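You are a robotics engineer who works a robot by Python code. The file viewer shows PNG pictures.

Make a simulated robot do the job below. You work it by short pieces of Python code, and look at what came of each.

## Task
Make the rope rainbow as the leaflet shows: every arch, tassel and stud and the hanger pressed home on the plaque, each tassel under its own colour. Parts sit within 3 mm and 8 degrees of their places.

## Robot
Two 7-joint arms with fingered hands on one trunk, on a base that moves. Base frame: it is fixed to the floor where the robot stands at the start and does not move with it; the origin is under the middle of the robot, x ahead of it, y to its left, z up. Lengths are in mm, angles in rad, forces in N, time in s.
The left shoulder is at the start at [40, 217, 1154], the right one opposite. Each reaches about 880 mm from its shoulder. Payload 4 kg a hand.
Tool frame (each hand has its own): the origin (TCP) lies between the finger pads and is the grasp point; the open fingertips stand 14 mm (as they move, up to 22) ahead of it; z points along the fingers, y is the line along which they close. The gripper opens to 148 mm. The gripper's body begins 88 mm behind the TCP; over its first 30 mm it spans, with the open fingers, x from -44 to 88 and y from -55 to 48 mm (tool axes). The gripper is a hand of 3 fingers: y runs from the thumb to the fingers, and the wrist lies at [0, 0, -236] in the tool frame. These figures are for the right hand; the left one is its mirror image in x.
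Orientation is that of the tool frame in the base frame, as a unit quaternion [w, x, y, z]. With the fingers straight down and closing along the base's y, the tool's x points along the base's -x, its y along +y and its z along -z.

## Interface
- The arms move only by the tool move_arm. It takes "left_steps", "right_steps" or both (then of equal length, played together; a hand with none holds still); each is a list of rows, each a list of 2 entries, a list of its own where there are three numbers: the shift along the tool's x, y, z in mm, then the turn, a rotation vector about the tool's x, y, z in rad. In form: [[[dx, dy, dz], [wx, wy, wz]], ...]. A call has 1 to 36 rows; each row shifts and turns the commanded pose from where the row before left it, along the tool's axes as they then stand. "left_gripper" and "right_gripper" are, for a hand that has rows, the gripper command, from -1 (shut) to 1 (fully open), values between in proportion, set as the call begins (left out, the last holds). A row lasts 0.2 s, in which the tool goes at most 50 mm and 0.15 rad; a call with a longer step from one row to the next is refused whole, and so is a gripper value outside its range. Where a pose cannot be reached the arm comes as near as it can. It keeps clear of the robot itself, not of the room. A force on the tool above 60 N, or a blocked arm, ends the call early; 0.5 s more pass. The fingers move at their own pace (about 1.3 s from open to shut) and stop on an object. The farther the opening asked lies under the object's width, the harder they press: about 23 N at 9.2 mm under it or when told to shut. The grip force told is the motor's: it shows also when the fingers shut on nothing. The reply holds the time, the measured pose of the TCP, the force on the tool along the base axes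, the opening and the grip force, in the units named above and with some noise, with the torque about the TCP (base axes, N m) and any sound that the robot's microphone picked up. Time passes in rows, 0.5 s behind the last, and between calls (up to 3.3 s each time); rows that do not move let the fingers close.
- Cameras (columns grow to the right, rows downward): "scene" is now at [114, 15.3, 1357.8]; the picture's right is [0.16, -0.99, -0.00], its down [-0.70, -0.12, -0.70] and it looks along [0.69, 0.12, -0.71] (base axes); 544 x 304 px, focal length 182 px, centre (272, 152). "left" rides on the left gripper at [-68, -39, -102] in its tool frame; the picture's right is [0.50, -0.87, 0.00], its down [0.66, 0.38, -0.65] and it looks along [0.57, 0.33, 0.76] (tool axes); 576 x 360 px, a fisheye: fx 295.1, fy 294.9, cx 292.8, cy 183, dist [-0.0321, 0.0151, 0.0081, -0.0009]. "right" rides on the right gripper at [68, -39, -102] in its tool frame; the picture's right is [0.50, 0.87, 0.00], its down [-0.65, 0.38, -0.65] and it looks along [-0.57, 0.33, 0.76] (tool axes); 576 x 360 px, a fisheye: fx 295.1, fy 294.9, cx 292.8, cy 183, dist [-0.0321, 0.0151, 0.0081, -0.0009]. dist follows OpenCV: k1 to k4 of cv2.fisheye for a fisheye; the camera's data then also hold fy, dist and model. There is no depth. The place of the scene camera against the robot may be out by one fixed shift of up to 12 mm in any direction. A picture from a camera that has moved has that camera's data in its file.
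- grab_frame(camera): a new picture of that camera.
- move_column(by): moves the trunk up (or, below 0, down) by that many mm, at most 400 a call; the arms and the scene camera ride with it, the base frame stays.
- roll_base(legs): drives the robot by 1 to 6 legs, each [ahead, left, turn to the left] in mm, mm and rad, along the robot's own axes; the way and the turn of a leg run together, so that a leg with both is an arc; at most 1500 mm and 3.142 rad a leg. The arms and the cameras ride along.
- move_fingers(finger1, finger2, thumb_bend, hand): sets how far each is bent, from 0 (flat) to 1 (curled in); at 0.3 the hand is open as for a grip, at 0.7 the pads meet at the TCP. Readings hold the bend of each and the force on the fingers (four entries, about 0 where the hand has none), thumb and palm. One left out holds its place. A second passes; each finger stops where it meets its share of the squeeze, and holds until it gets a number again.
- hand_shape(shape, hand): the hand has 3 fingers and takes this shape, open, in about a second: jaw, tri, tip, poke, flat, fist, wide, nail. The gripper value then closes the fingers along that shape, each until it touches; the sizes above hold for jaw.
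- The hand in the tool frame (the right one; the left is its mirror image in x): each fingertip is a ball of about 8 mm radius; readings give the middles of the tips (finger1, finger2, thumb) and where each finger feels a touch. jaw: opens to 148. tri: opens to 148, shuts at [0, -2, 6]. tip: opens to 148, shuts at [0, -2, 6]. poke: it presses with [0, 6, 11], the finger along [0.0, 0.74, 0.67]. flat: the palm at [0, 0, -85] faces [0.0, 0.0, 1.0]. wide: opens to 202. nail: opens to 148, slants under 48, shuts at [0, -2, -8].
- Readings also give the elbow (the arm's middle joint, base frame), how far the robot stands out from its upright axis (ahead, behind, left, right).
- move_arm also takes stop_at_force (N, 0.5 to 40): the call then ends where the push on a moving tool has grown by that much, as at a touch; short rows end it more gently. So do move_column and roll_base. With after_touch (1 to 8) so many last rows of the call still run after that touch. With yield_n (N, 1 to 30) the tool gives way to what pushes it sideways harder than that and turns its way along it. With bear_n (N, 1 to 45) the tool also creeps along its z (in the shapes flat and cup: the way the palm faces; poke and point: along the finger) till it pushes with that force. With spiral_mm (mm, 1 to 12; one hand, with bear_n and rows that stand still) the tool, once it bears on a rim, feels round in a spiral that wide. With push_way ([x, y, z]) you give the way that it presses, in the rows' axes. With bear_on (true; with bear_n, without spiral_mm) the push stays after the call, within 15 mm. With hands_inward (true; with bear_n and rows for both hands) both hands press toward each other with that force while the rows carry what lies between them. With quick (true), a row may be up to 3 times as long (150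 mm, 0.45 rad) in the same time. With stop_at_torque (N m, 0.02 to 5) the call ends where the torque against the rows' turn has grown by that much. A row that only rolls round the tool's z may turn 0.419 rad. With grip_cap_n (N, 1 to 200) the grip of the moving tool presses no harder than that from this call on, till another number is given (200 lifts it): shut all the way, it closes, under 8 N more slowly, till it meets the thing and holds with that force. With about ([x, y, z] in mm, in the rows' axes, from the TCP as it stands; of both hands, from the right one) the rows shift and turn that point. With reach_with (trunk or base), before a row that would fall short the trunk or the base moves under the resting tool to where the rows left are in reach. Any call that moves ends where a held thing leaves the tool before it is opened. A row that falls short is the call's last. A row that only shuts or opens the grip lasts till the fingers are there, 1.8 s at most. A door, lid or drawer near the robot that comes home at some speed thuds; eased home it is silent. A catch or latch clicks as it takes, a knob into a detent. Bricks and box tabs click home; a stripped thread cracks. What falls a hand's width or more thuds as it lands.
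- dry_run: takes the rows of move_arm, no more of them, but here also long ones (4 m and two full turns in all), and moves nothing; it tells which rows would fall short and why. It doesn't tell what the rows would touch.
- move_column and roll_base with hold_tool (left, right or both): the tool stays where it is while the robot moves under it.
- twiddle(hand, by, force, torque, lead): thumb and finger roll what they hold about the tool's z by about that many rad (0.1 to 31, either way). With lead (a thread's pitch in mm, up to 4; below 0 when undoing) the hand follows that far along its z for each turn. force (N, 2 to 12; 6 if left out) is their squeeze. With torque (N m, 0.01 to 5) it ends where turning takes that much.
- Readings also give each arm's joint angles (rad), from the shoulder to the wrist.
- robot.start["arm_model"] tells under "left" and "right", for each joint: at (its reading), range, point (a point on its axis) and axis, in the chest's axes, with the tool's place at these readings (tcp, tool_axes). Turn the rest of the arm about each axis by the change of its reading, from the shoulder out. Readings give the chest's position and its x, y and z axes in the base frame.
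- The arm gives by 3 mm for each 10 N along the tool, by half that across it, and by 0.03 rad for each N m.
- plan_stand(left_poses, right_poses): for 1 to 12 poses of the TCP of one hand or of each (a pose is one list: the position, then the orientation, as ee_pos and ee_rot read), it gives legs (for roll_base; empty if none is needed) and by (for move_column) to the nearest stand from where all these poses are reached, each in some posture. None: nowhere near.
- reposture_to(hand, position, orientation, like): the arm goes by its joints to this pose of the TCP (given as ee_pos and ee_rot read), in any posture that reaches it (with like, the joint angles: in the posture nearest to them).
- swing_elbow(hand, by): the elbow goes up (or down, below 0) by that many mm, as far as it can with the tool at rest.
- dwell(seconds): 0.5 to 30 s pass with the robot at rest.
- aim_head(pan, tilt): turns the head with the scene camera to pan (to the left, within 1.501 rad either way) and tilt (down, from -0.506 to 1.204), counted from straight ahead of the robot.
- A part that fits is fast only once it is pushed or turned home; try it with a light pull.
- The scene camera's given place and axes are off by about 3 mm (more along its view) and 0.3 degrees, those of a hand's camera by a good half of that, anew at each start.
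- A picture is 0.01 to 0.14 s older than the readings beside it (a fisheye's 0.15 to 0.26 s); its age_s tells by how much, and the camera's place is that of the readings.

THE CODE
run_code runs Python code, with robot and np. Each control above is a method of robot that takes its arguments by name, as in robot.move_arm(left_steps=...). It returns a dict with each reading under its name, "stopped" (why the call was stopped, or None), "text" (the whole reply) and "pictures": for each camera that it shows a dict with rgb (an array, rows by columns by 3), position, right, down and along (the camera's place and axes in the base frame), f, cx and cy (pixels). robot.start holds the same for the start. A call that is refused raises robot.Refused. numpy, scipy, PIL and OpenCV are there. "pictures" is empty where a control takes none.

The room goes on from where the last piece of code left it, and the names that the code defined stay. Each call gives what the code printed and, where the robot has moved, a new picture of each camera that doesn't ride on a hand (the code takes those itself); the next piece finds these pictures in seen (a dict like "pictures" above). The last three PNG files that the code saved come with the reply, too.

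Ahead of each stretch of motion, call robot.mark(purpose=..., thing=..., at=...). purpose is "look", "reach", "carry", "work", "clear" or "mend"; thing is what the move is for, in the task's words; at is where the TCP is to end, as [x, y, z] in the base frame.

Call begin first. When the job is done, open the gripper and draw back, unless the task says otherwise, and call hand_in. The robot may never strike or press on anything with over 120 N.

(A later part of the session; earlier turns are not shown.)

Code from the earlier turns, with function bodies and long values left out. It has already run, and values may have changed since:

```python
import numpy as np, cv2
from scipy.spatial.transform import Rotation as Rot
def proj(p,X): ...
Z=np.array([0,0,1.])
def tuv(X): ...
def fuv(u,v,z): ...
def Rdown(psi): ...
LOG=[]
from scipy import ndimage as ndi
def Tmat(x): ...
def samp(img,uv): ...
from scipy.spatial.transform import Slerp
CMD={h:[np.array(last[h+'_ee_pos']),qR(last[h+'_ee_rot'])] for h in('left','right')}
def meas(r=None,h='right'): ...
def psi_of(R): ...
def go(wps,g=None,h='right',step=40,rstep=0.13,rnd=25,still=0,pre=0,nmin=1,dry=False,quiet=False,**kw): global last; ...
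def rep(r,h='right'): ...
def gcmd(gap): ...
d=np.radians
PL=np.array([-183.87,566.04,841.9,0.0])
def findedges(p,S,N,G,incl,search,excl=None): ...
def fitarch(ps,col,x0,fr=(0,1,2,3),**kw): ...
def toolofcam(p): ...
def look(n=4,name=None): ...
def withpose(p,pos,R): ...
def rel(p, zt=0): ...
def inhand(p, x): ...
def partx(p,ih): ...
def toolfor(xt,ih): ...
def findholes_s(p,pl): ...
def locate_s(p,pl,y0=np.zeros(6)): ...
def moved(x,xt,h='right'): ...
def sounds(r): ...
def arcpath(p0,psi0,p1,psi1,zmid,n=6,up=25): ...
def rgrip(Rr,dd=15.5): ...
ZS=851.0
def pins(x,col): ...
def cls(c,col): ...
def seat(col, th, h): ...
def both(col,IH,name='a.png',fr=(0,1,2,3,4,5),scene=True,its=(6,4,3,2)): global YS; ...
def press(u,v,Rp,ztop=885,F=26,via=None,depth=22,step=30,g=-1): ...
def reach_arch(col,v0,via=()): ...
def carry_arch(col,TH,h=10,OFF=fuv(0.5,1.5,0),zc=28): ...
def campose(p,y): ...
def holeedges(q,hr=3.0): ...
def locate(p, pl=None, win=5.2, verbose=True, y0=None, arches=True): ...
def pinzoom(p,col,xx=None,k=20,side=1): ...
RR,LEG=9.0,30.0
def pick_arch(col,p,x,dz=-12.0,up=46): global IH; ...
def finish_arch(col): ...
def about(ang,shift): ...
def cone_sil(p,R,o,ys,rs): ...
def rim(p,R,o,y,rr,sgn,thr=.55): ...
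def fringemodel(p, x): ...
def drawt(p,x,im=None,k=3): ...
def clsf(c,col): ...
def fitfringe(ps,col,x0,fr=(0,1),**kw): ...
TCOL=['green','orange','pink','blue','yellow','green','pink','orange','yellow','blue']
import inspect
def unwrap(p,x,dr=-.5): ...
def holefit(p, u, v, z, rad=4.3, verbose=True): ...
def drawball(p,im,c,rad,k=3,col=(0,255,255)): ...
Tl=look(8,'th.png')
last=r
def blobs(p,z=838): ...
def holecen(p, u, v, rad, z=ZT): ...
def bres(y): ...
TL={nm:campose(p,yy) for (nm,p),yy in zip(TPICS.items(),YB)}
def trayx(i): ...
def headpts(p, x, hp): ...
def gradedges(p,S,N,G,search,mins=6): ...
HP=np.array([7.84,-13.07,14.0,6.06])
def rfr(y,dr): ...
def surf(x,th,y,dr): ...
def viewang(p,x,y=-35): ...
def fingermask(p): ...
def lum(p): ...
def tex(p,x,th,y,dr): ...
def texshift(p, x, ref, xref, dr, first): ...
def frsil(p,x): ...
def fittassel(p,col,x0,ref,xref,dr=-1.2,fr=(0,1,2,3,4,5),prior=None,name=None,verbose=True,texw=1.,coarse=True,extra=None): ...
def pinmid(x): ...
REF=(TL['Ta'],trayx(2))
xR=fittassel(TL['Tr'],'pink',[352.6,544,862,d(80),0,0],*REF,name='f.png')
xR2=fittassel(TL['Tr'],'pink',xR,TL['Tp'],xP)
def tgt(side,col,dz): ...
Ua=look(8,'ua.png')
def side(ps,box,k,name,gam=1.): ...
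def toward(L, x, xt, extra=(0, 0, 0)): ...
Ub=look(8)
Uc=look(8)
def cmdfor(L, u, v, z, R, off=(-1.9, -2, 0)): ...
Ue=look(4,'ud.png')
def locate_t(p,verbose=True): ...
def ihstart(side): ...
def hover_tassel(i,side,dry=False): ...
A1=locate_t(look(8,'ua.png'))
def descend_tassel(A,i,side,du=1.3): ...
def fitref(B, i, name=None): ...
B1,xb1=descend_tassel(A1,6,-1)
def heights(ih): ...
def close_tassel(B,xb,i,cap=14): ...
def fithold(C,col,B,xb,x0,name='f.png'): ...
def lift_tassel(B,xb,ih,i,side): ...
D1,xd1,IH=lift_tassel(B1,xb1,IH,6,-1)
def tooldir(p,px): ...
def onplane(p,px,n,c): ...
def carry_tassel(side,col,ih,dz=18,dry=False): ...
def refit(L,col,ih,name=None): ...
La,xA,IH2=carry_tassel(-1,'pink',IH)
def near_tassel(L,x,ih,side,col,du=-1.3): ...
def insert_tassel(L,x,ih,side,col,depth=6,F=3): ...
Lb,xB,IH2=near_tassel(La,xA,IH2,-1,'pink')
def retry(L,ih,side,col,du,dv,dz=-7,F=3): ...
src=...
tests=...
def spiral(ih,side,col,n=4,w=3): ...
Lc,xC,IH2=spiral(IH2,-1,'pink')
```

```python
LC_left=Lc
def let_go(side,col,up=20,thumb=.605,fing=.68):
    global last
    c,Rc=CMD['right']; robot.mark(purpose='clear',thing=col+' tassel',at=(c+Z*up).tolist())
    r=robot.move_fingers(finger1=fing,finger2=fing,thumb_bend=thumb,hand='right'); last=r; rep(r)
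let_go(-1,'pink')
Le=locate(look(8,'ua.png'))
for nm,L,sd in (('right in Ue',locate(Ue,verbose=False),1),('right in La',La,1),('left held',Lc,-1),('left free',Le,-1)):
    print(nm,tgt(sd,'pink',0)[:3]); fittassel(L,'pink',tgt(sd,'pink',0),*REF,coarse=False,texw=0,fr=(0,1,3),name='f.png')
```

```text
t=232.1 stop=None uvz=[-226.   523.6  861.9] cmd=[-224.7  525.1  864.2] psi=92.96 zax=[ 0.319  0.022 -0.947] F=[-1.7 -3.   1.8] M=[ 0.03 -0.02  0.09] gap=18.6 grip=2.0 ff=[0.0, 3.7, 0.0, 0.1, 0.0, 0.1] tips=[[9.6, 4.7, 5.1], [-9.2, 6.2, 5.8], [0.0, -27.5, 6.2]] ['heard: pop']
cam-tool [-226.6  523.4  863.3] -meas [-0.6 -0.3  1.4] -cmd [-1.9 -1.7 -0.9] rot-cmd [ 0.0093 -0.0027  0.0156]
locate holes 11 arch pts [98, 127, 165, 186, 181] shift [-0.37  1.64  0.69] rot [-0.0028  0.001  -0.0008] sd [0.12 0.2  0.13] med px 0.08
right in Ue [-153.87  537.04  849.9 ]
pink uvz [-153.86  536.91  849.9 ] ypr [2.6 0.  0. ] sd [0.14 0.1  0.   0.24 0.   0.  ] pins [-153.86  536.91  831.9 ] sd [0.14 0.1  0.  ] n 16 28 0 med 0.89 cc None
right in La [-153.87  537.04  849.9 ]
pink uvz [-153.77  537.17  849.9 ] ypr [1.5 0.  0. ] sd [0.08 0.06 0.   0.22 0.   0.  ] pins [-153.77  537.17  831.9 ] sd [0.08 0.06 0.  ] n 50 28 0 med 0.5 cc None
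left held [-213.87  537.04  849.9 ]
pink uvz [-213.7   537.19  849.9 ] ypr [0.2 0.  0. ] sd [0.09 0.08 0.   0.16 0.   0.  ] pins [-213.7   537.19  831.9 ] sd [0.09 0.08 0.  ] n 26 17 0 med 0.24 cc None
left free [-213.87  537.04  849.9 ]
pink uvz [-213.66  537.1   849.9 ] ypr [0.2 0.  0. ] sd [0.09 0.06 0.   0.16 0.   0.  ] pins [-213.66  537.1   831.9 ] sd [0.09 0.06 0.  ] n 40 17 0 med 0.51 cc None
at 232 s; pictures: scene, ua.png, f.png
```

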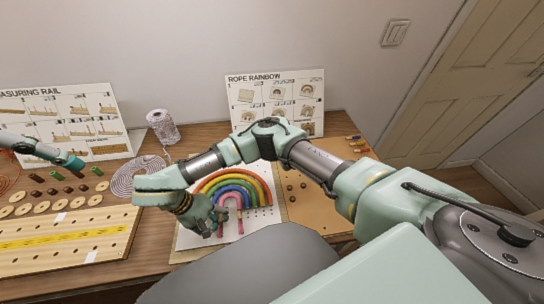

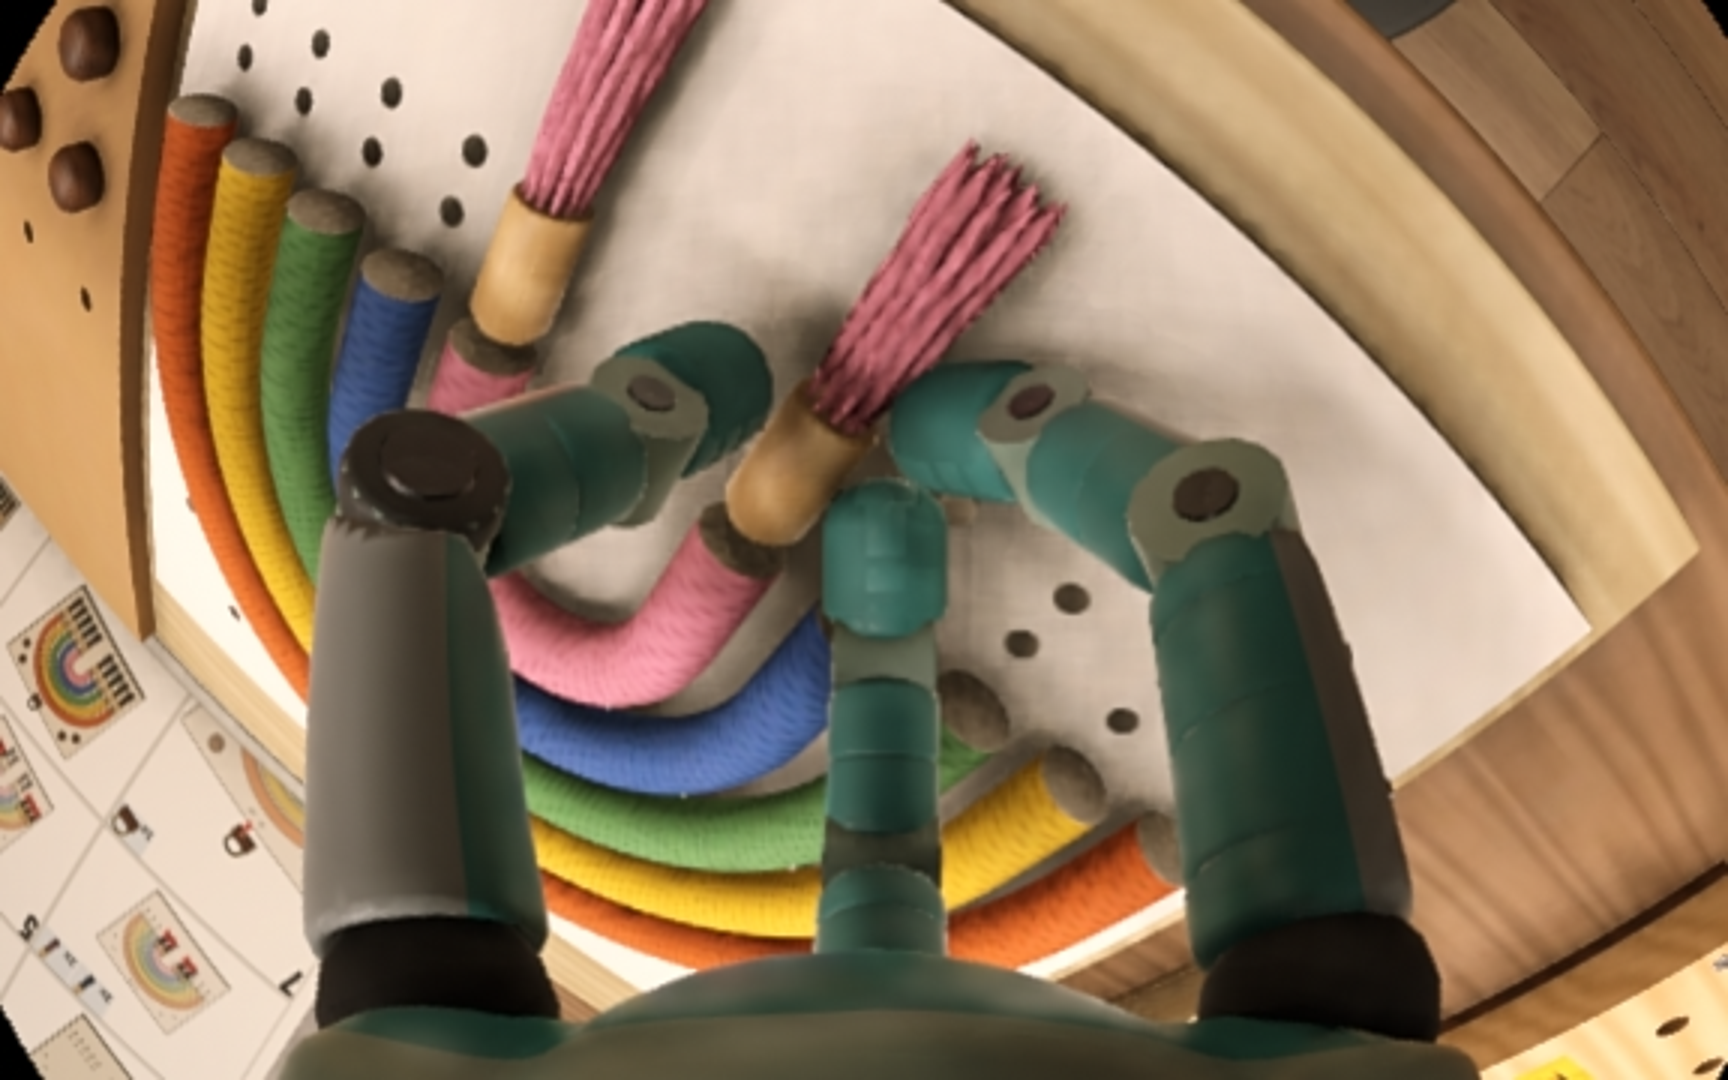

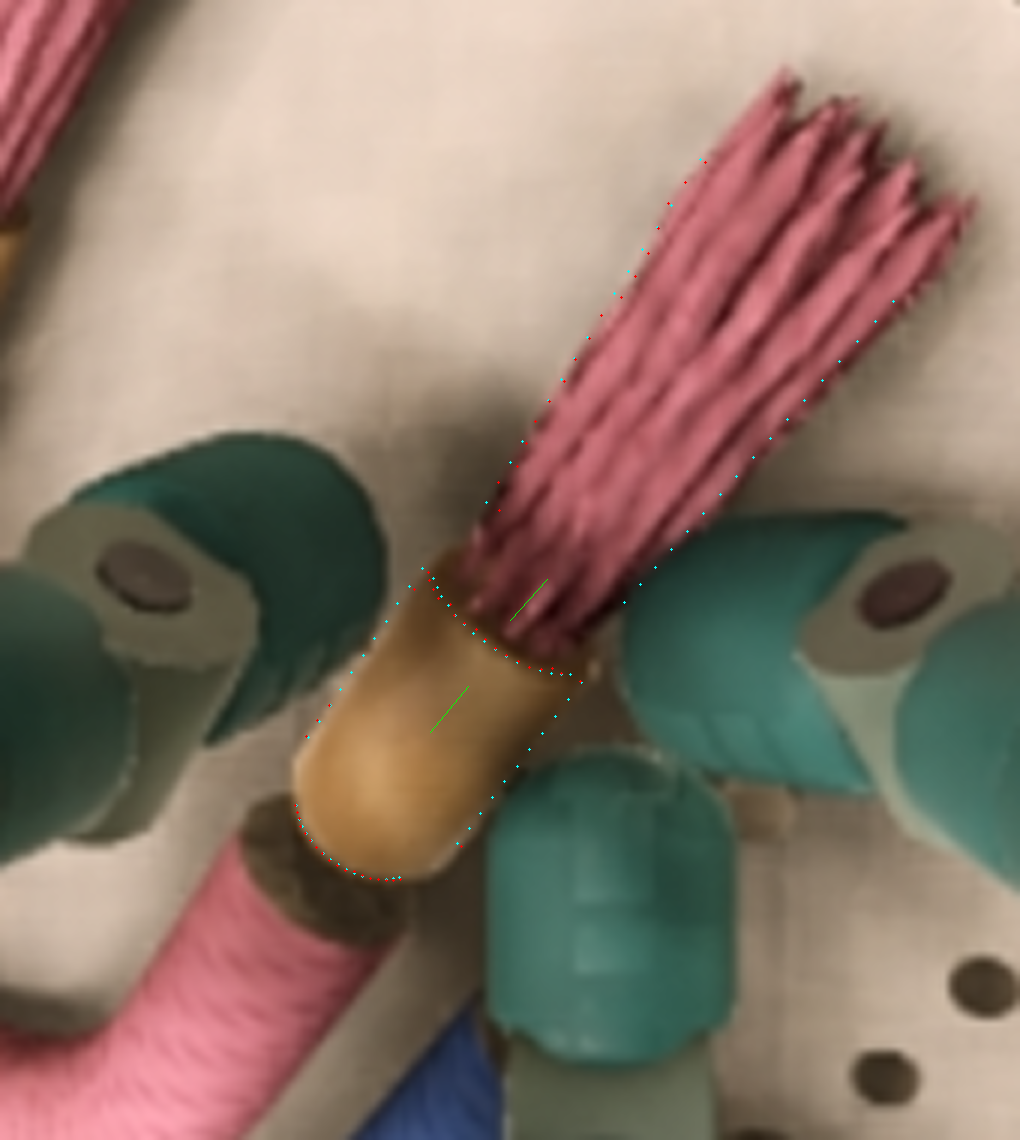

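```python
def press_head(L,u,v,thing,psi=92,ztop=884.5,up=14,F=24,off=(-1.9,-2,0)):
    Rp=Rdown(d(psi)); c,Rc=CMD['right']; P=cmdfor(L,u,v,ztop,Rp,off)
    robot.mark(purpose='work',thing=thing,at=(P-Z*7).tolist())
    sl=Slerp([0,1],Rot.from_matrix([Rc,Rp]))
    r=go([(c+Z*up,Rc),((c+P)/2*[1,1,0]+Z*(P[2]+1),sl(.5).as_matrix()),(P,Rp)],step=9,rstep=.1,rnd=4,quiet=True); s=sounds(r)
    r=go([(P-Z*20,Rp)],g=-1,grip_cap_n=23,pre=1,step=4.5,rnd=0,stop_at_force=F,quiet=True); CMD['right'][1]=Rp
    print('pressed at',tuv(meas()[0]).round(1),'F',tuv(r['right_contact_force']).round(1),bool(r['stopped']),s,sounds(r),'t',r['clock'])
    return r
CMD['right'][1]=meas()[1] if False else CMD['right'][1]
r=press_head(Le,PL[0]-30,PL[1]-29,'pink tassel')
Lf=locate(look(6,'ua.png'))
```

```text
pressed at [-215.   537.5  877.7] F [-0.7  0.4  1.4] True [] [] t 235.9
cam-tool [-214.2  536.3  876.5] -meas [ 0.7 -1.2 -1.2] -cmd [ 0.7 -1.2 -1.2] rot-cmd [ 0.0103 -0.004   0.0139]
locate holes 10 arch pts [66, 138, 193, 214, 229] shift [-0.3   1.32  0.97] rot [-0.0009  0.0022  0.0022] sd [0.1  0.18 0.14] med px 0.12
at 236 s; pictures: scene, ua.png
```

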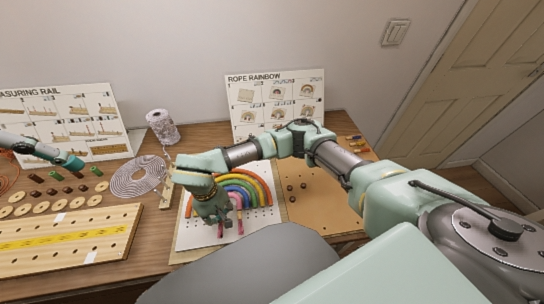

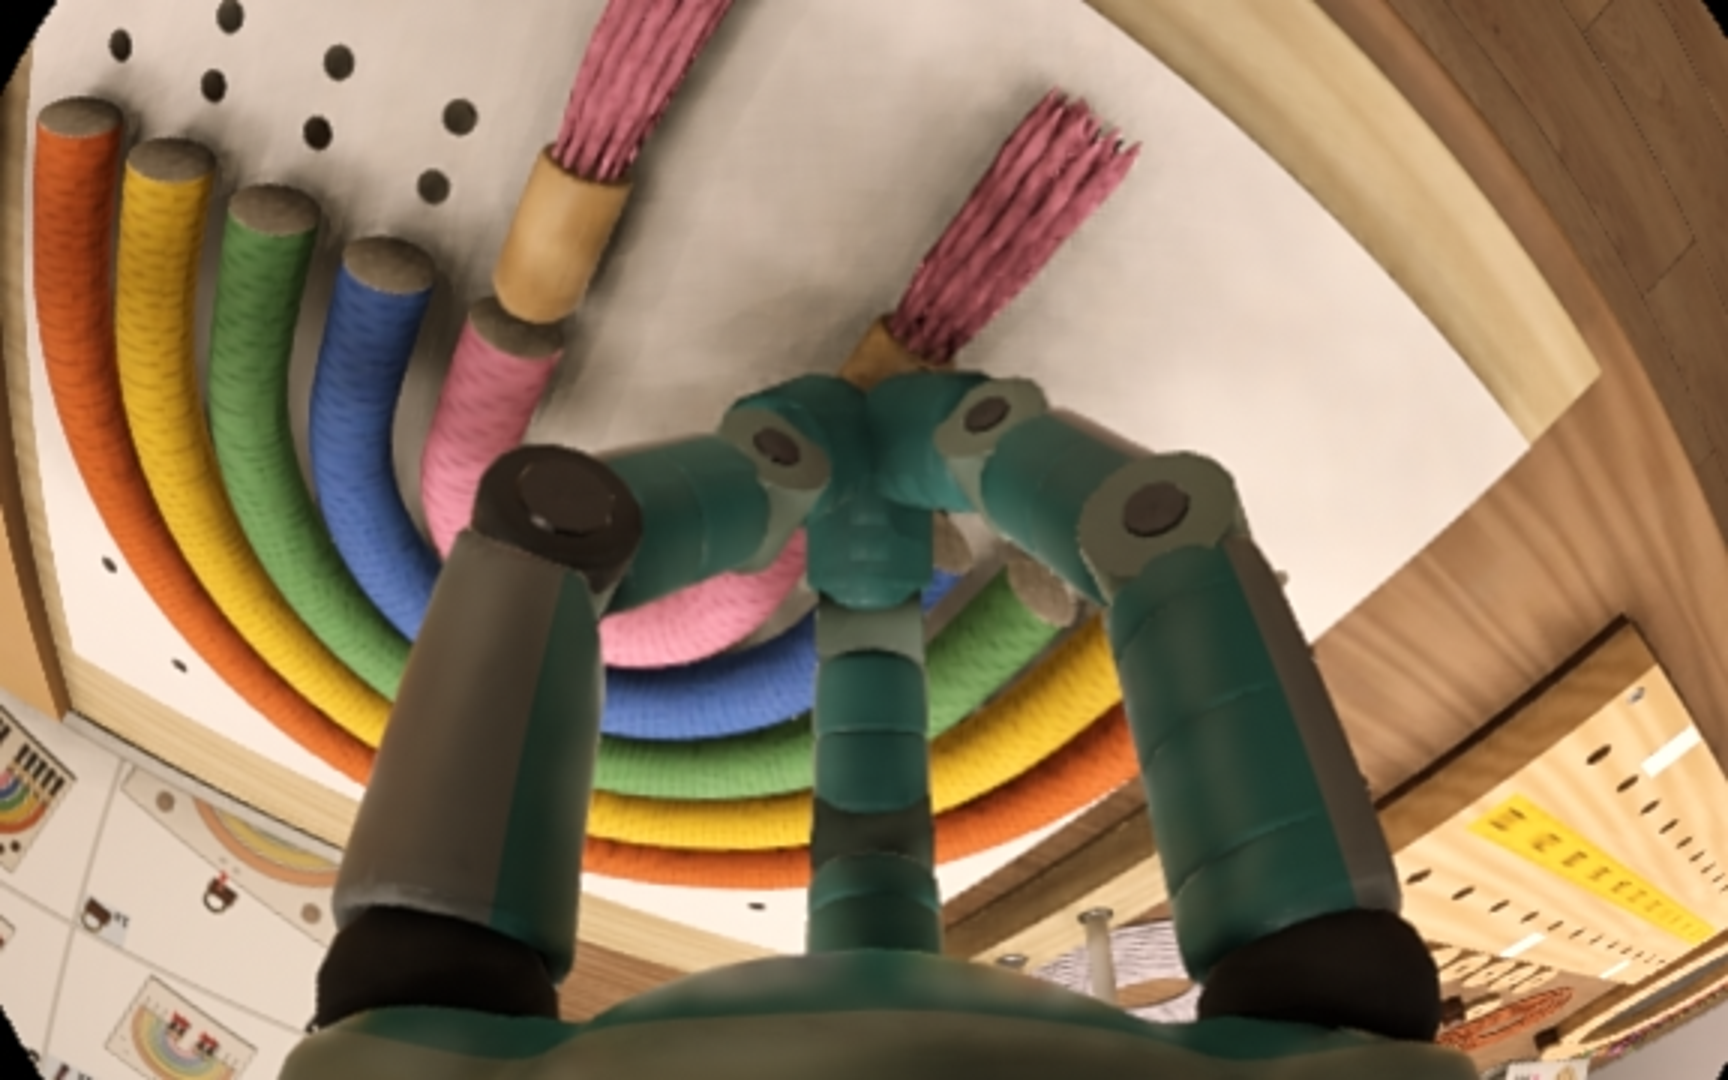

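```python
for nm,L in (('before',Lb),('held',Lc),('after',Le),('now',Lf)):
    print(nm)
    for col in ('pink','blue','green'):
        try: fitarch([L],col,[PL[0],PL[1]+20,ZS,0,0,0,RR,LEG],fr=(0,1,2,5))
        except Exception as e: print(col,repr(e)); break
print([ (L['clock'],sounds(L)) for L in LOG if sounds(L)])
```

```text
before
pink [-183.8971, 585.8884, 851.2831, 0.0, 0.0, 0.017, 9.0, 30.0] n [106] med 0.27 sd [0.079, 0.214, 0.21, 0.005]
blue [-183.7697, 586.1532, 851.0566, 0.0, 0.0, -0.0002, 9.0, 30.0] n [130] med 0.13 sd [0.097, 0.179, 0.127, 0.002]
green [-183.8898, 586.1371, 851.0052, 0.0, 0.0, 0.0001, 9.0, 30.0] n [178] med 0.18 sd [0.107, 0.143, 0.088, 0.002]
held
pink [-183.8974, 585.7895, 851.1983, 0.0, 0.0, 0.0071, 9.0, 30.0] n [99] med 0.28 sd [0.073, 0.237, 0.223, 0.005]
blue [-183.8042, 586.1001, 851.0911, 0.0, 0.0, -0.0004, 9.0, 30.0] n [137] med 0.15 sd [0.076, 0.166, 0.11, 0.002]
green [-184.011, 586.0428, 851.0233, 0.0, 0.0, -0.0017, 9.0, 30.0] n [173] med 0.14 sd [0.108, 0.137, 0.077, 0.001]
after
pink [-183.8475, 586.0505, 851.0805, 0.0, 0.0, 0.013, 9.0, 30.0] n [102] med 0.25 sd [0.066, 0.241, 0.216, 0.005]
blue [-183.6772, 586.1837, 851.076, 0.0, 0.0, -0.002, 9.0, 30.0] n [129] med 0.13 sd [0.072, 0.18, 0.123, 0.002]
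green [-183.8905, 586.2041, 850.9825, 0.0, 0.0, -0.0007, 9.0, 30.0] n [166] med 0.14 sd [0.138, 0.163, 0.081, 0.002]
now
pink [-183.7189, 586.7049, 850.5173, 0.0, 0.0, 0.0264, 9.0, 30.0] n [66] med 0.21 sd [0.115, 0.408, 0.344, 0.009]
blue [-183.5244, 586.2948, 850.9583, 0.0, 0.0, 0.0023, 9.0, 30.0] n [140] med 0.11 sd [0.106, 0.208, 0.142, 0.003]
green [-183.8422, 586.1546, 850.9607, 0.0, 0.0, -0.0, 9.0, 30.0] n [193] med 0.17 sd [0.101, 0.117, 0.076, 0.001]
[(27.7, ['heard: snap']), (56.6, ['heard: snap']), (86.0, ['heard: snap']), (106.8, ['heard: snap']), (133.2, ['heard: snap']), (198.8, ['heard: snap']), (230.8, ['heard: snap'])]
at 236 s; pictures: none, as the robot has not moved
```

```python
Rp=CMD['right'][1]; c=CMD['right'][0]; Lf['cmd']=[c.copy(),Rp]
P=cmdfor(Lf,PL[0]-56,PL[1]+1,886,Rp)
robot.mark(purpose='mend',thing='blue arch',at=(P-Z*7).tolist())
r=go([(c+Z*10,Rp),(P+Z*2,Rp),(P,Rp)],step=14,rnd=6,quiet=True); s=sounds(r)
r=go([(P-Z*20,Rp)],step=4.5,rnd=0,stop_at_force=26); CMD['right'][1]=Rp; print(s,sounds(r))
```

```text
t=239.4 stop=stopped in row 6 (right hand): the force on the tool changed by as much as was asked; the commanded pose now lies on the row's line, as far along as the tool got uvz=[-242.4  563.1  877.9] cmd=[-242.4  563.1  877.9] psi=92.86 zax=[ 0.007  0.005 -1.   ] F=[-0.1 -2.2  2.5] M=[-0.01 -0.05 -0.01] gap=0.0 grip=22.9 ff=[0.0, 0.1, 0.0, 0.0, 0.0, 0.0] tips=[[5.4, 0.4, 4.7], [-5.4, 0.8, 5.3], [-0.7, -8.4, 5.8]] ["right joints allow a turn about the tool's z of: [0.349, -6.109]", 'heard: snap', "stopped in row 6 (right hand): the force on the tool changed by as much as was asked; the commanded pose now lies on the row's line, as far along as the tool got"]
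[] ['heard: snap']
at 239 s; pictures: scene
```

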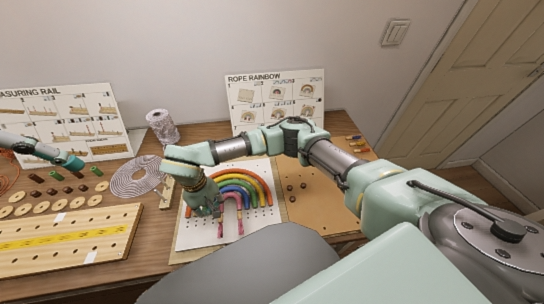

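```python
def fend(p,x):
    # where the fringe ends (in the part's y), from its cover of the pale background; returns the image point too
    R,o=Tmat(x[:6]); c=o-56*R[:,1]; vd=c-p['position']; lat=np.cross(R[:,1],vd); lat/=np.linalg.norm(lat)
    ys=np.arange(-49,-66.1,-.2); xs=np.arange(-6.5,6.51,.25); P=o+ys[:,None,None]*R[:,1]+xs[None,:,None]*lat
    im=samp(p['rgb'].astype(float),proj(p,P.reshape(-1,3))).reshape(len(ys),len(xs),3)
    ch=im.argmin(2)[:10].ravel(); k=np.bincount(ch,minlength=3).argmax(); v=im[...,k]
    fg=np.median(v[:12]); prof=v.mean(1); j=np.argmax(np.gradient(ndi.gaussian_filter1d(prof,5))); j2=min(j+19,len(ys)-3)
    bg=ndi.gaussian_filter1d(v[j2-2:j2+3].mean(0),6); al=np.clip((bg-v[:j2])/(bg-fg),0,1); al[:max(j-18,0)]=1
    y=ys[0]-(al.mean(1).sum()-.5)*.2
    return y,proj(p,(o+y*R[:,1])[None])[0]
def headoff(p,x):
    S,N,G,K=headpts(p,x,HP); e=gradedges(p,S,N,G,2,7); rr=((e[1]-S[e[0]])*e[2]).sum(1); k=K[e[0]]
    return [(int((k==j).sum()),np.median(rr[k==j]).round(2) if (k==j).any() else None) for j in (0,1,2)]
LUe=locate(Ue,verbose=False)
for nm,L,sd,yw in (('Le',Le,-1,.2),('Lc',LC_left,-1,.2),('Lf',Lf,-1,.2),('Ue',LUe,1,2.2)):
    x=tgt(sd,'pink',0)+[0,0,0,d(yw),0,0]; print(nm,'view',np.degrees(viewang(L,x)).round(0),'end',fend(L,x)[0].round(2),'side/rim/dome px',headoff(L,x))
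print('held, second tassel'); 
for L,x in ((La,xA),(Lb,xB)): print(fend(L,x)[0].round(2),headoff(L,x))
print('held, first tassel'); IH1=inhand(TL['Tr'],(xR+xR2)/2)
for p in (Ua,Ub,Uc):
    L=locate(p,verbose=False); x=refit(L,'pink',IH1); print(fend(L,x)[0].round(2),headoff(L,x))
```

```text
Le view -3.0 end -61.16 side/rim/dome px [(8, np.float64(0.21)), (15, np.float64(0.16)), (18, np.float64(0.29))]
Lc view -2.0 end -61.07 side/rim/dome px [(0, None), (9, np.float64(0.05)), (18, np.float64(0.23))]
Lf view 18.0 end -59.92 side/rim/dome px [(7, np.float64(-0.27)), (13, np.float64(0.29)), (0, None)]
Ue view 17.0 end -60.14 side/rim/dome px [(5, np.float64(0.11)), (14, np.float64(-0.02)), (2, np.float64(-1.46))]
held, second tassel
-59.09 [(0, None), (8, np.float64(-0.06)), (18, np.float64(-0.01))]
-59.41 [(0, None), (8, np.float64(0.19)), (18, np.float64(0.05))]
held, first tassel
pink uvz [-153.96  535.54  870.89] ypr [ 0.4 -0.2  0.3] sd [0.09 0.06 0.   0.16 0.   0.  ] pins [-154.05  535.47  852.89] sd [0.09 0.06 0.  ] n 31 24 0 med 0.47 cc None
  change [0.56 0.27 0.  ] 0.22
-59.43 [(1, np.float64(0.53)), (11, np.float64(0.11)), (19, np.float64(-0.01))]
pink uvz [-152.14  537.45  861.37] ypr [-0.6 -0.4 -0.3] sd [0.11 0.07 0.   0.19 0.   0.  ] pins [-152.04  537.33  843.37] sd [0.11 0.07 0.  ] n 31 22 0 med 0.76 cc None
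  change [0.92 0.21 0.  ] -0.31
-60.1 [(1, np.float64(-0.27)), (12, np.float64(-0.36)), (19, np.float64(-0.16))]
pink uvz [-153.96  536.55  853.34] ypr [0.8 0.3 0.1] sd [0.08 0.06 0.   0.16 0.   0.  ] pins [-153.99  536.64  835.34] sd [0.08 0.06 0.  ] n 31 17 0 med 0.34 cc None
  change [0.99 0.44 0.  ] 0.01
-60.46 [(1, np.float64(-0.28)), (11, np.float64(0.25)), (19, np.float64(0.0))]
at 239 s; pictures: none, as the robot has not moved
```

```python
def fend(p,x):
    R,o=Tmat(x[:6]); c=o-56*R[:,1]; vd=c-p['position']; lat=np.cross(R[:,1],vd); lat/=np.linalg.norm(lat)
    ys=np.arange(-47,-66.1,-.2); xs=np.arange(-7.5,7.51,.25); P=o+ys[:,None,None]*R[:,1]+xs[None,:,None]*lat
    im=samp(p['rgb'].astype(float),proj(p,P.reshape(-1,3))).reshape(len(ys),len(xs),3).mean(1)
    fg=im[:15].mean(0); bg=im[-10:].mean(0); n=fg-bg*(fg@bg)/(bg@bg); al=im@n/(fg@n)
    k=np.nonzero(al>.3)[0].max(); y=ys[k]-.2*(al[k]-.3)/(al[k]-al[min(k+1,len(ys)-1)]+1e-9)
    return y,proj(p,(o+y*R[:,1])[None])[0],al
for nm,L,sd,yw in (('Le',Le,-1,.2),('Lc',LC_left,-1,.2),('Lf',Lf,-1,.2),('Ue',LUe,1,2.2)):
    x=tgt(sd,'pink',0)+[0,0,0,d(yw),0,0]; f=fend(L,x); print(nm,f[0].round(2),f[2][30:75:5].round(2))
print('held, second tassel'); 
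for L,x in ((La,xA),(Lb,xB)): f=fend(L,x); print(f[0].round(2),f[2][30:75:5].round(2))
print('held, first tassel')
import io,contextlib
for p in (Ua,Ub,Uc):
    with contextlib.redirect_stdout(io.StringIO()): L=locate(p,verbose=False); x=refit(L,'pink',IH1)
    f=fend(L,x); print(f[0].round(2),f[2][30:75:5].round(2))
```

```text
Le -60.11 [0.98 0.97 0.95 0.92 0.84 0.72 0.56 0.33 0.15]
Lc -60.1 [1.   0.98 0.95 0.91 0.85 0.73 0.55 0.32 0.14]
Lf -60.16 [0.98 0.99 0.99 0.96 0.89 0.75 0.56 0.34 0.12]
Ue -60.1 [1.   1.01 0.99 0.97 0.94 0.79 0.57 0.33 0.1 ]
held, second tassel
-59.0 [0.98 0.96 0.92 0.85 0.74 0.56 0.3  0.14 0.08]
-58.98 [0.99 0.96 0.91 0.85 0.74 0.55 0.29 0.14 0.08]
held, first tassel
-60.03 [0.99 0.99 0.99 0.97 0.91 0.74 0.51 0.31 0.15]
-60.05 [1.   0.99 0.99 0.96 0.86 0.75 0.56 0.31 0.15]
-60.15 [1.   1.01 1.02 1.   0.92 0.78 0.6  0.33 0.15]
at 239 s; pictures: none, as the robot has not moved
```

```python
def refit(L,col,ih,name=None,depth=True):
    x0=partx(L,ih); x=x0.copy()
    for it in range(4 if depth else 1):
        x=fittassel(L,col,x,*REF,name=name if it==(3 if depth else 0) else None,coarse=False,texw=0,fr=(0,1,3),verbose=False)
        if depth and it<3:
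            try: e=fend(L,x)[0]+60.0
            except Exception: e=0
            rv=tuv(Tmat(x)[1]-L['position']); x[:3]+=rv/abs(rv[2])*np.clip(e*1.75,-2,2)
    print(col,'uvz',x[:3].round(2),'ypr',np.degrees(x[3:]).round(1),'change',(x-x0)[:3].round(2),np.degrees(x[3]-x0[3]).round(2),'edges',headoff(L,x)); return x
for L in (Le,LC_left): refit(L,'pink',inhand(L,tgt(-1,'pink',1.5)))
refit(Lb,'pink',inhand(Lb,xB))
# record every sound, whatever the call
HEARD=[]
def rep(r,h='right'):
    p,R=meas(r,h); s=sounds(r)
    print(f"t={r['clock']} stop={(r['stopped'] or '')[:70]} uvz={tuv(p).round(1)} psi={np.degrees(psi_of(R)):.1f} zax={tuv(R[:,2]).round(3)} F={tuv(r[h+'_contact_force']).round(1)} gap={r[h+'_finger_gap']} grip={r[h+'_grip_force']} ff={r[h+'_finger forces']} tips={r[h+'_fingertips']}",'SOUND '+str(s) if s else '',[l for l in r['text'].split('\n') if 'since the first' in l or 'short' in l or 'left the' in l])
def ihstart(side):
    rho,za=(d(8),14.8) if side<0 else (d(-5),14.4)
    by=np.array([-1.,0,0]); bz=np.array([0,-np.sin(rho),-np.cos(rho)]); return np.array([-8.7,-6.2,za]),np.c_[np.cross(by,bz),by,bz]
CMD['right'][1]=Rp
hover_tassel(3,1,dry=True)
r=hover_tassel(3,1)
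A2=locate_t(look(6)); x2=fitref(A2,3,'f.png')
```

```text
pink uvz [-213.68  536.89  850.19] ypr [0.2 0.  0. ] change [ 0.19 -0.15 -1.21] 0.22 edges [(7, np.float64(0.19)), (15, np.float64(0.11)), (18, np.float64(0.11))]
pink uvz [-213.72  536.89  850.28] ypr [0.1 0.  0. ] change [ 0.15 -0.15 -1.12] 0.15 edges [(0, None), (9, np.float64(-0.43)), (18, np.float64(-0.0))]
pink uvz [-212.73  537.41  860.69] ypr [-0.1  0.1 -0.2] change [ 0.08  1.31 -1.7 ] 0.21 edges [(0, None), (7, np.float64(0.77)), (18, np.float64(0.13))]
17 every row is in reach
right fingertips at the last pose, as now bent (base frame): [[667.0, -171.0, 882.0], [664.0, -161.0, 882.0], [674.0, -163.0, 881.0]]
t=244.4 stop= uvz=[360.5 583.6 887. ] psi=180.4 zax=[ 0.005 -0.078 -0.997] F=[ 0.4 -0.6  0.4] gap=33.9 grip=0.1 ff=[0.0, 0.1, 0.0, 0.0, 0.0, 0.0] tips=[[22.0, 12.1, 5.8], [-22.1, 11.9, 6.0], [-0.4, -26.2, 6.0]]  []
cam-tool [359.9 584.7 886.3] -meas [-0.6  1.1 -0.7] -cmd [-1.   6.3  0.8] rot-cmd [ 0.0075 -0.0048  0.0119]
tray holes 3 shift [ 0.72  0.   -0.16] sd [0.35 0.3  0.68] rms px 0.06
blue uvz [351.28 582.95 846.72] ypr [89.9  0.   0. ] sd [0.2  0.17 0.35 0.21 0.   0.  ] pins [351.28 582.95 828.72] sd [0.2  0.17 0.35] n 33 34 0 med 0.47 cc None
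at 244 s; pictures: scene, f.png
```

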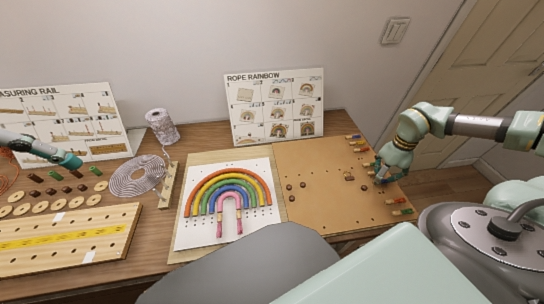

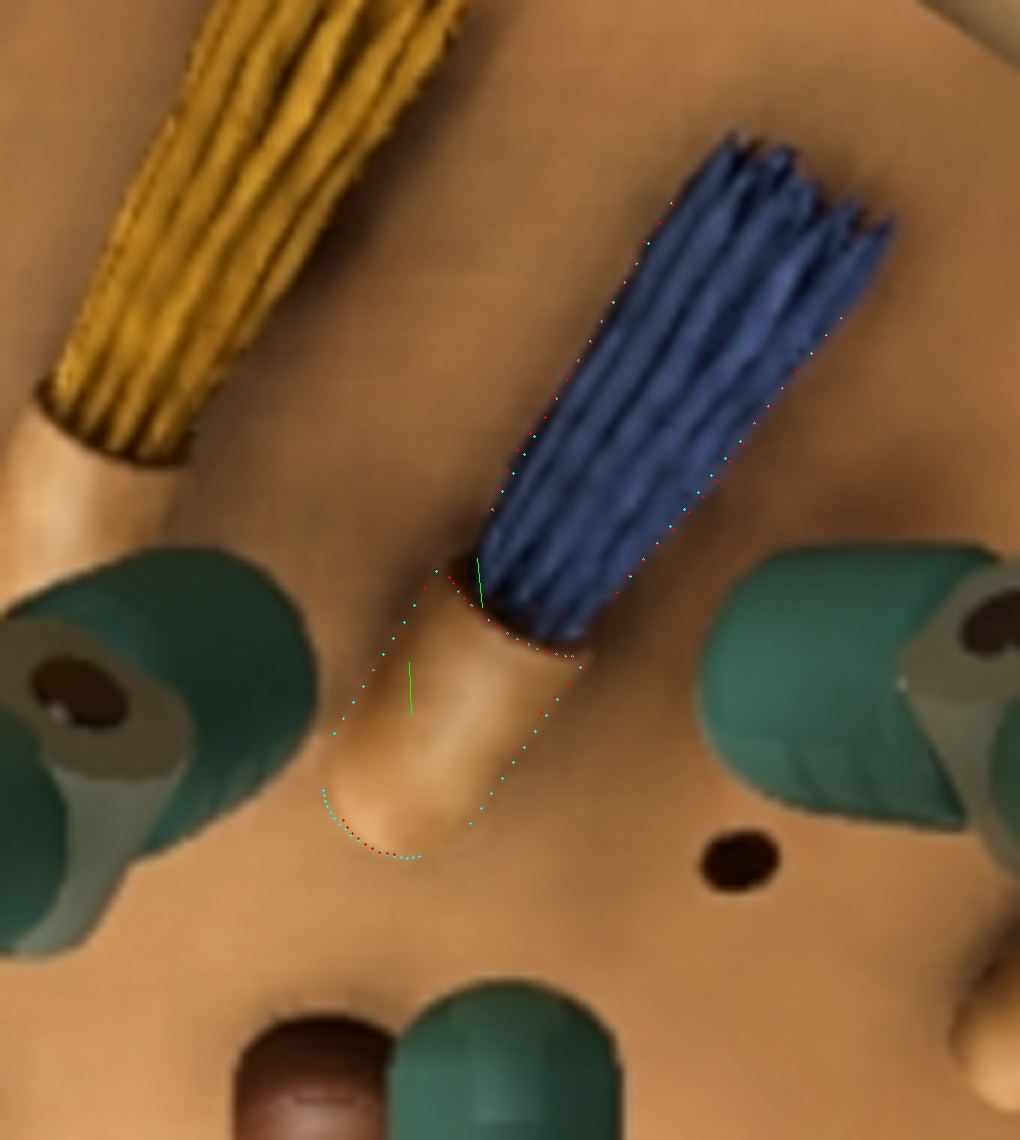

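```python
def resync(L,err):
    Rn=Rot.from_rotvec(fuv(*err)).as_matrix()@CMD['right'][1]; P=toolofcam(L)[0]-fuv(1,-1,-2)
    CMD['right']=[P,Rn]; L['cmd']=[P.copy(),Rn.copy()]
resync(A2,(.014,-.0055,.0125))
B2,xb2=descend_tassel(A2,3,1,du=1.0)
```

```text
t=246.2 stop= uvz=[361.4 577.8 862.8] psi=179.8 zax=[ 0.003 -0.089 -0.996] F=[-0.1  0.3  0.4] gap=33.9 grip=0.1 ff=[0.0, 0.0, 0.0, 0.1, 0.0, 0.1] tips=[[22.0, 12.1, 5.8], [-22.1, 11.9, 6.0], [-0.4, -26.2, 6.0]]  []
cam-tool [361.6 577.9 862.6] -meas [ 0.2  0.1 -0.2] -cmd [ 1.6 -1.  -0.9] rot-cmd [-0.0103 -0.0031  0.0017]
tray holes 4 shift [-0.46  0.77  0.76] sd [0.3  0.23 0.6 ] rms px 0.02
blue uvz [350.97 582.44 846.28] ypr [90.2  0.   0. ] sd [0.26 0.17 0.37 0.14 0.   0.  ] pins [350.97 582.44 828.28] sd [0.26 0.17 0.37] n 56 34 0 med 0.61 cc None
in hand [-10.13  -5.31  16.66] want [-8.7 -6.2 14.4]
at 246 s; pictures: scene
```

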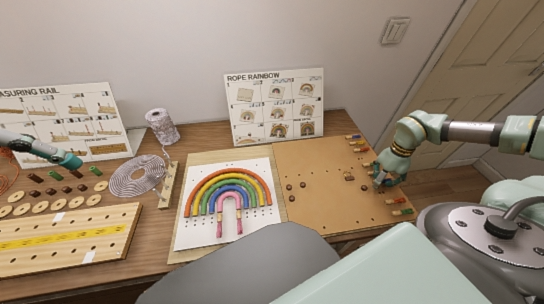

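```python
def trim_tassel(B,xb,i,side):
    P,R=toolfor(xb,ihstart(side)); tp,Rt=toolofcam(B); c,Rc=CMD['right']; dl=P-tp
    r=go([(c+dl*.9,Rc)],step=3,stop_at_force=4,still=1,quiet=True)
    if r['stopped']: CMD['right'][1]=Rc; rep(r)
    B=locate_t(look(8)); xb=fitref(B,i); print('in hand',inhand(B,xb)[0].round(2),'want',ihstart(side)[0]); return B,xb
def close_tassel(B,xb,i,cap=14):
    r=go([tuple(CMD['right'])],g=-1,grip_cap_n=cap,still=4); print(r.get('right_touch'),r['right_bend'])
    C=locate_t(look(8)); x=fithold(C,TCOL[i],B,xb,xb+[0,0,.5,0,0,0]); ih=inhand(C,x); print('in hand',ih[0].round(2),'tips',heights(ih)); return C,x,ih
src=inspect.getsource(fithold).replace("verbose=False)\n    _,sc","verbose=False,refcol=col)\n    _,sc"); open('fh.py','w').write(src); exec(compile(src,'fh.py','exec'))
B2,xb2=trim_tassel(B2,xb2,3,1)
C2,xc2,IH=close_tassel(B2,xb2,3)
```

```text
cam-tool [360.8 577.4 861.3] -meas [-0.   0.4  0.5] -cmd [ 2.1 -0.5 -0.2] rot-cmd [-0.0095 -0.0018  0.001 ]
tray holes 5 shift [-0.55  0.36 -0.21] sd [0.18 0.22 0.21] rms px 0.03
blue uvz [351.29 582.69 846.79] ypr [90.  0.  0.] sd [0.23 0.16 0.32 0.13 0.   0.  ] pins [351.29 582.69 828.79] sd [0.23 0.16 0.32] n 49 34 0 med 0.35 cc None
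in hand [-8.91 -6.14 13.88] want [-8.7 -6.2 14.4]
t=248.9 stop= uvz=[361.4 577.3 860.6] psi=179.8 zax=[ 0.004 -0.086 -0.996] F=[ 2.4 -0.9  1.7] gap=17.7 grip=13.7 ff=[11.5, 7.2, 0.0, 0.1, 13.1, 0.0] tips=[[4.3, 7.5, 5.5], [-8.2, 5.8, 1.4], [-0.3, -19.3, 6.2]]  []
[[3.2, 2.9, 4.6], [-5.9, 1.9, 5.2], [-0.7, -15.0, 6.8]] [0.71, 0.71, 0.63]
cam-tool [361.3 577.7 861.2] -meas [-0.1  0.4  0.6] -cmd [ 2.6 -0.2 -0.3] rot-cmd [-0.0094 -0.0022  0.0005]
tray holes 7 shift [-0.7   0.12 -0.26] sd [0.21 0.2  0.22] rms px 0.28
coarse roll [0.7 0. ]
blue uvz [348.37 583.04 845.91] ypr [ 84.   -1.8 -31.7] sd [0.4  0.22 0.5  0.27 0.46 0.97] pins [349.84 592.41 830.61] sd [0.48 0.35 0.53] n 35 28 15 med 0.62 cc 0.71
in hand [-12.21  -6.63  14.53] tips [[-9.3, -16.2, 10.4], [-6.4, -3.7, 13.6], [11.3, -8.8, -5.8]]
at 249 s; pictures: scene, f.png
```

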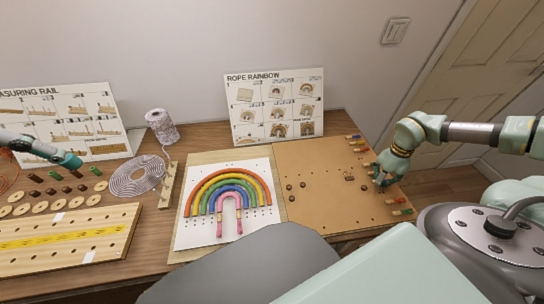

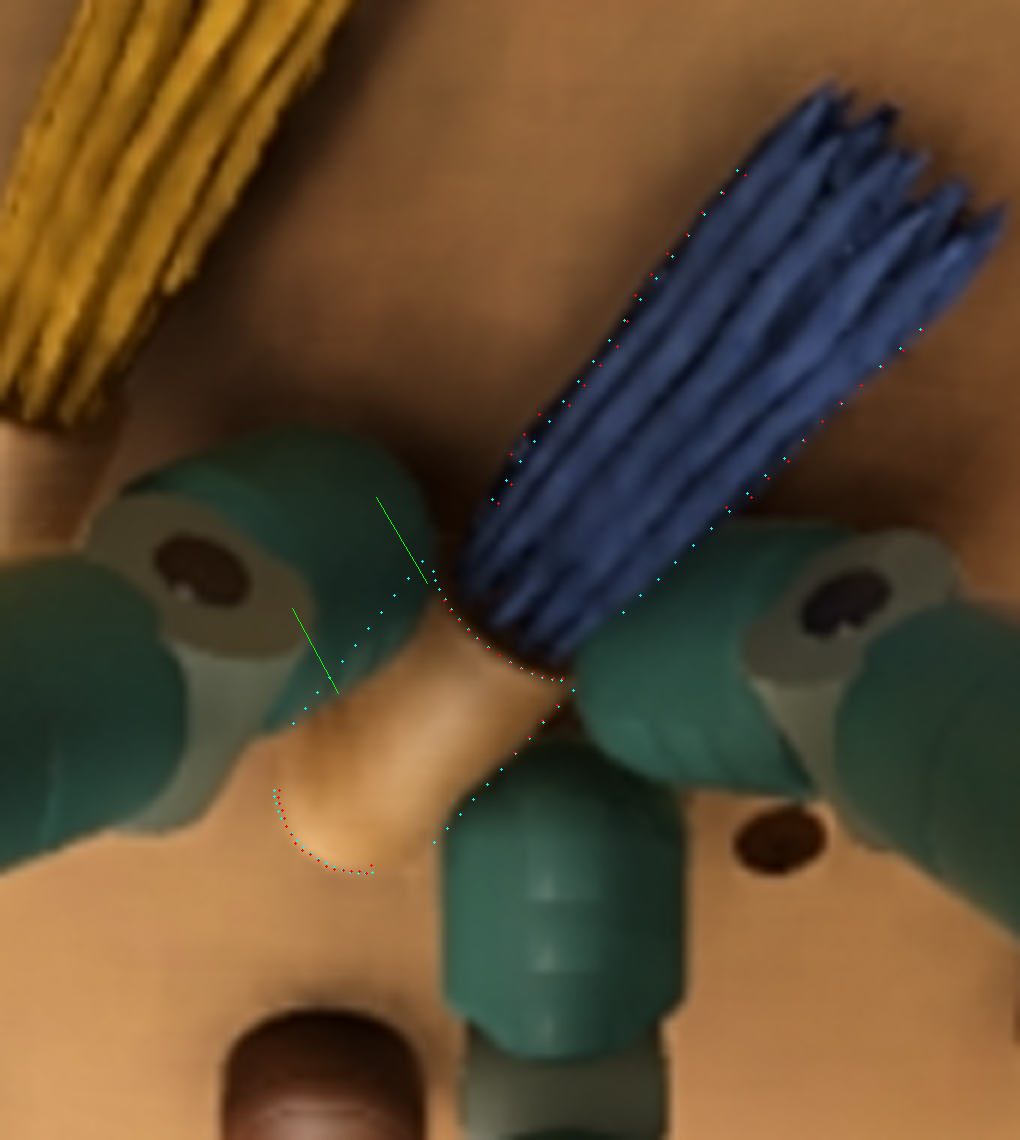

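```python
_hp=headpts
def headpts(p,x,hp): return _hp(p,np.r_[x[:5],0.],hp)
xc2=fithold(C2,'blue',B2,xb2,xb2+[-2,0,0,-.1,0,0]); IH=inhand(C2,xc2); print(IH[0].round(2),heights(IH))
def lift_tassel(B,xb,ih,i,side,x):
    col=TCOL[i]; c,Rc=CMD['right']; F=tuv(last['right_contact_force']); e=tuv(pinmid(x)-pinmid(xb)); sh=fuv(*np.clip(-e[:2]*.6,-1.5,1.5),0)
    robot.mark(purpose='carry',thing=col+' tassel',at=toolfor(tgt(side,col,4),ih)[0].tolist())
    r=go([(c+sh+Z*2,Rc),(c+sh+Z*15,Rc)],step=4.5,rnd=1,stop_at_force=6,still=2); print(r.get('right_touch'))
    if r['stopped']: CMD['right'][1]=Rc
    D=locate_t(look(8)); x=fithold(D,col,B,xb,partx(D,ih)); ih=inhand(D,x); print('in hand',ih[0].round(2),'tips',heights(ih)); return D,x,ih
D2,xd2,IH=lift_tassel(B2,xb2,IH,3,1,xc2)
Pt,Rt=toolfor(tgt(1,'blue',20),IH); print(tuv(Pt),np.degrees(psi_of(Rt)),tuv(Rt[:,2]))
```

```text
coarse roll [0.78 1.5 ]
blue uvz [349.18 583.54 846.82] ypr [84.1 -2.4  1.1] sd [0.3  0.16 0.37 0.22 0.38 0.73] pins [349.89 583.13 828.83] sd [0.4  0.31 0.37] n 36 28 18 med 0.55 cc 0.86
[-11.39  -7.05  13.59] [[-14.0, -15.4, 2.6], [-13.4, -3.0, 7.1], [12.0, -8.0, 0.3]]
t=250.6 stop= uvz=[362.4 577.4 875.5] psi=179.8 zax=[ 0.003 -0.089 -0.996] F=[-0.  -0.1 -0.4] gap=17.2 grip=14.1 ff=[15.0, 6.3, 0.0, 0.0, 16.0, 0.1] tips=[[5.2, 6.1, 5.7], [-7.8, 5.2, 2.0], [-0.3, -19.3, 6.2]]  []
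[[2.6, 2.2, 5.2], [-5.8, 2.6, 6.4], [-0.7, -15.5, 6.0]]
cam-tool [360.7 576.9 874.6] -meas [-1.7 -0.5 -0.9] -cmd [ 1.1 -0.7 -2. ] rot-cmd [-0.0089 -0.0012  0.0008]
tray holes 5 shift [0.61 0.98 0.15] sd [0.38 0.38 0.37] rms px 0.36
coarse roll [0.86 0.  ]
blue uvz [349.79 583.89 860.63] ypr [84.4 -3.9  1.9] sd [0.28 0.15 0.36 0.21 0.37 0.75] pins [350.96 583.17 842.68] sd [0.39 0.3  0.36] n 30 27 18 med 0.6 cc 0.88
in hand [-11.5   -7.38  13.51] tips [[-13.0, -16.3, 1.6], [-13.2, -3.5, 6.1], [11.7, -8.2, 0.2]]
[-133.27905831  524.06812654  883.00276617] 96.02844058690695 [-0.0556344   0.05805616 -0.99676191]
at 251 s; pictures: scene, f.png
```

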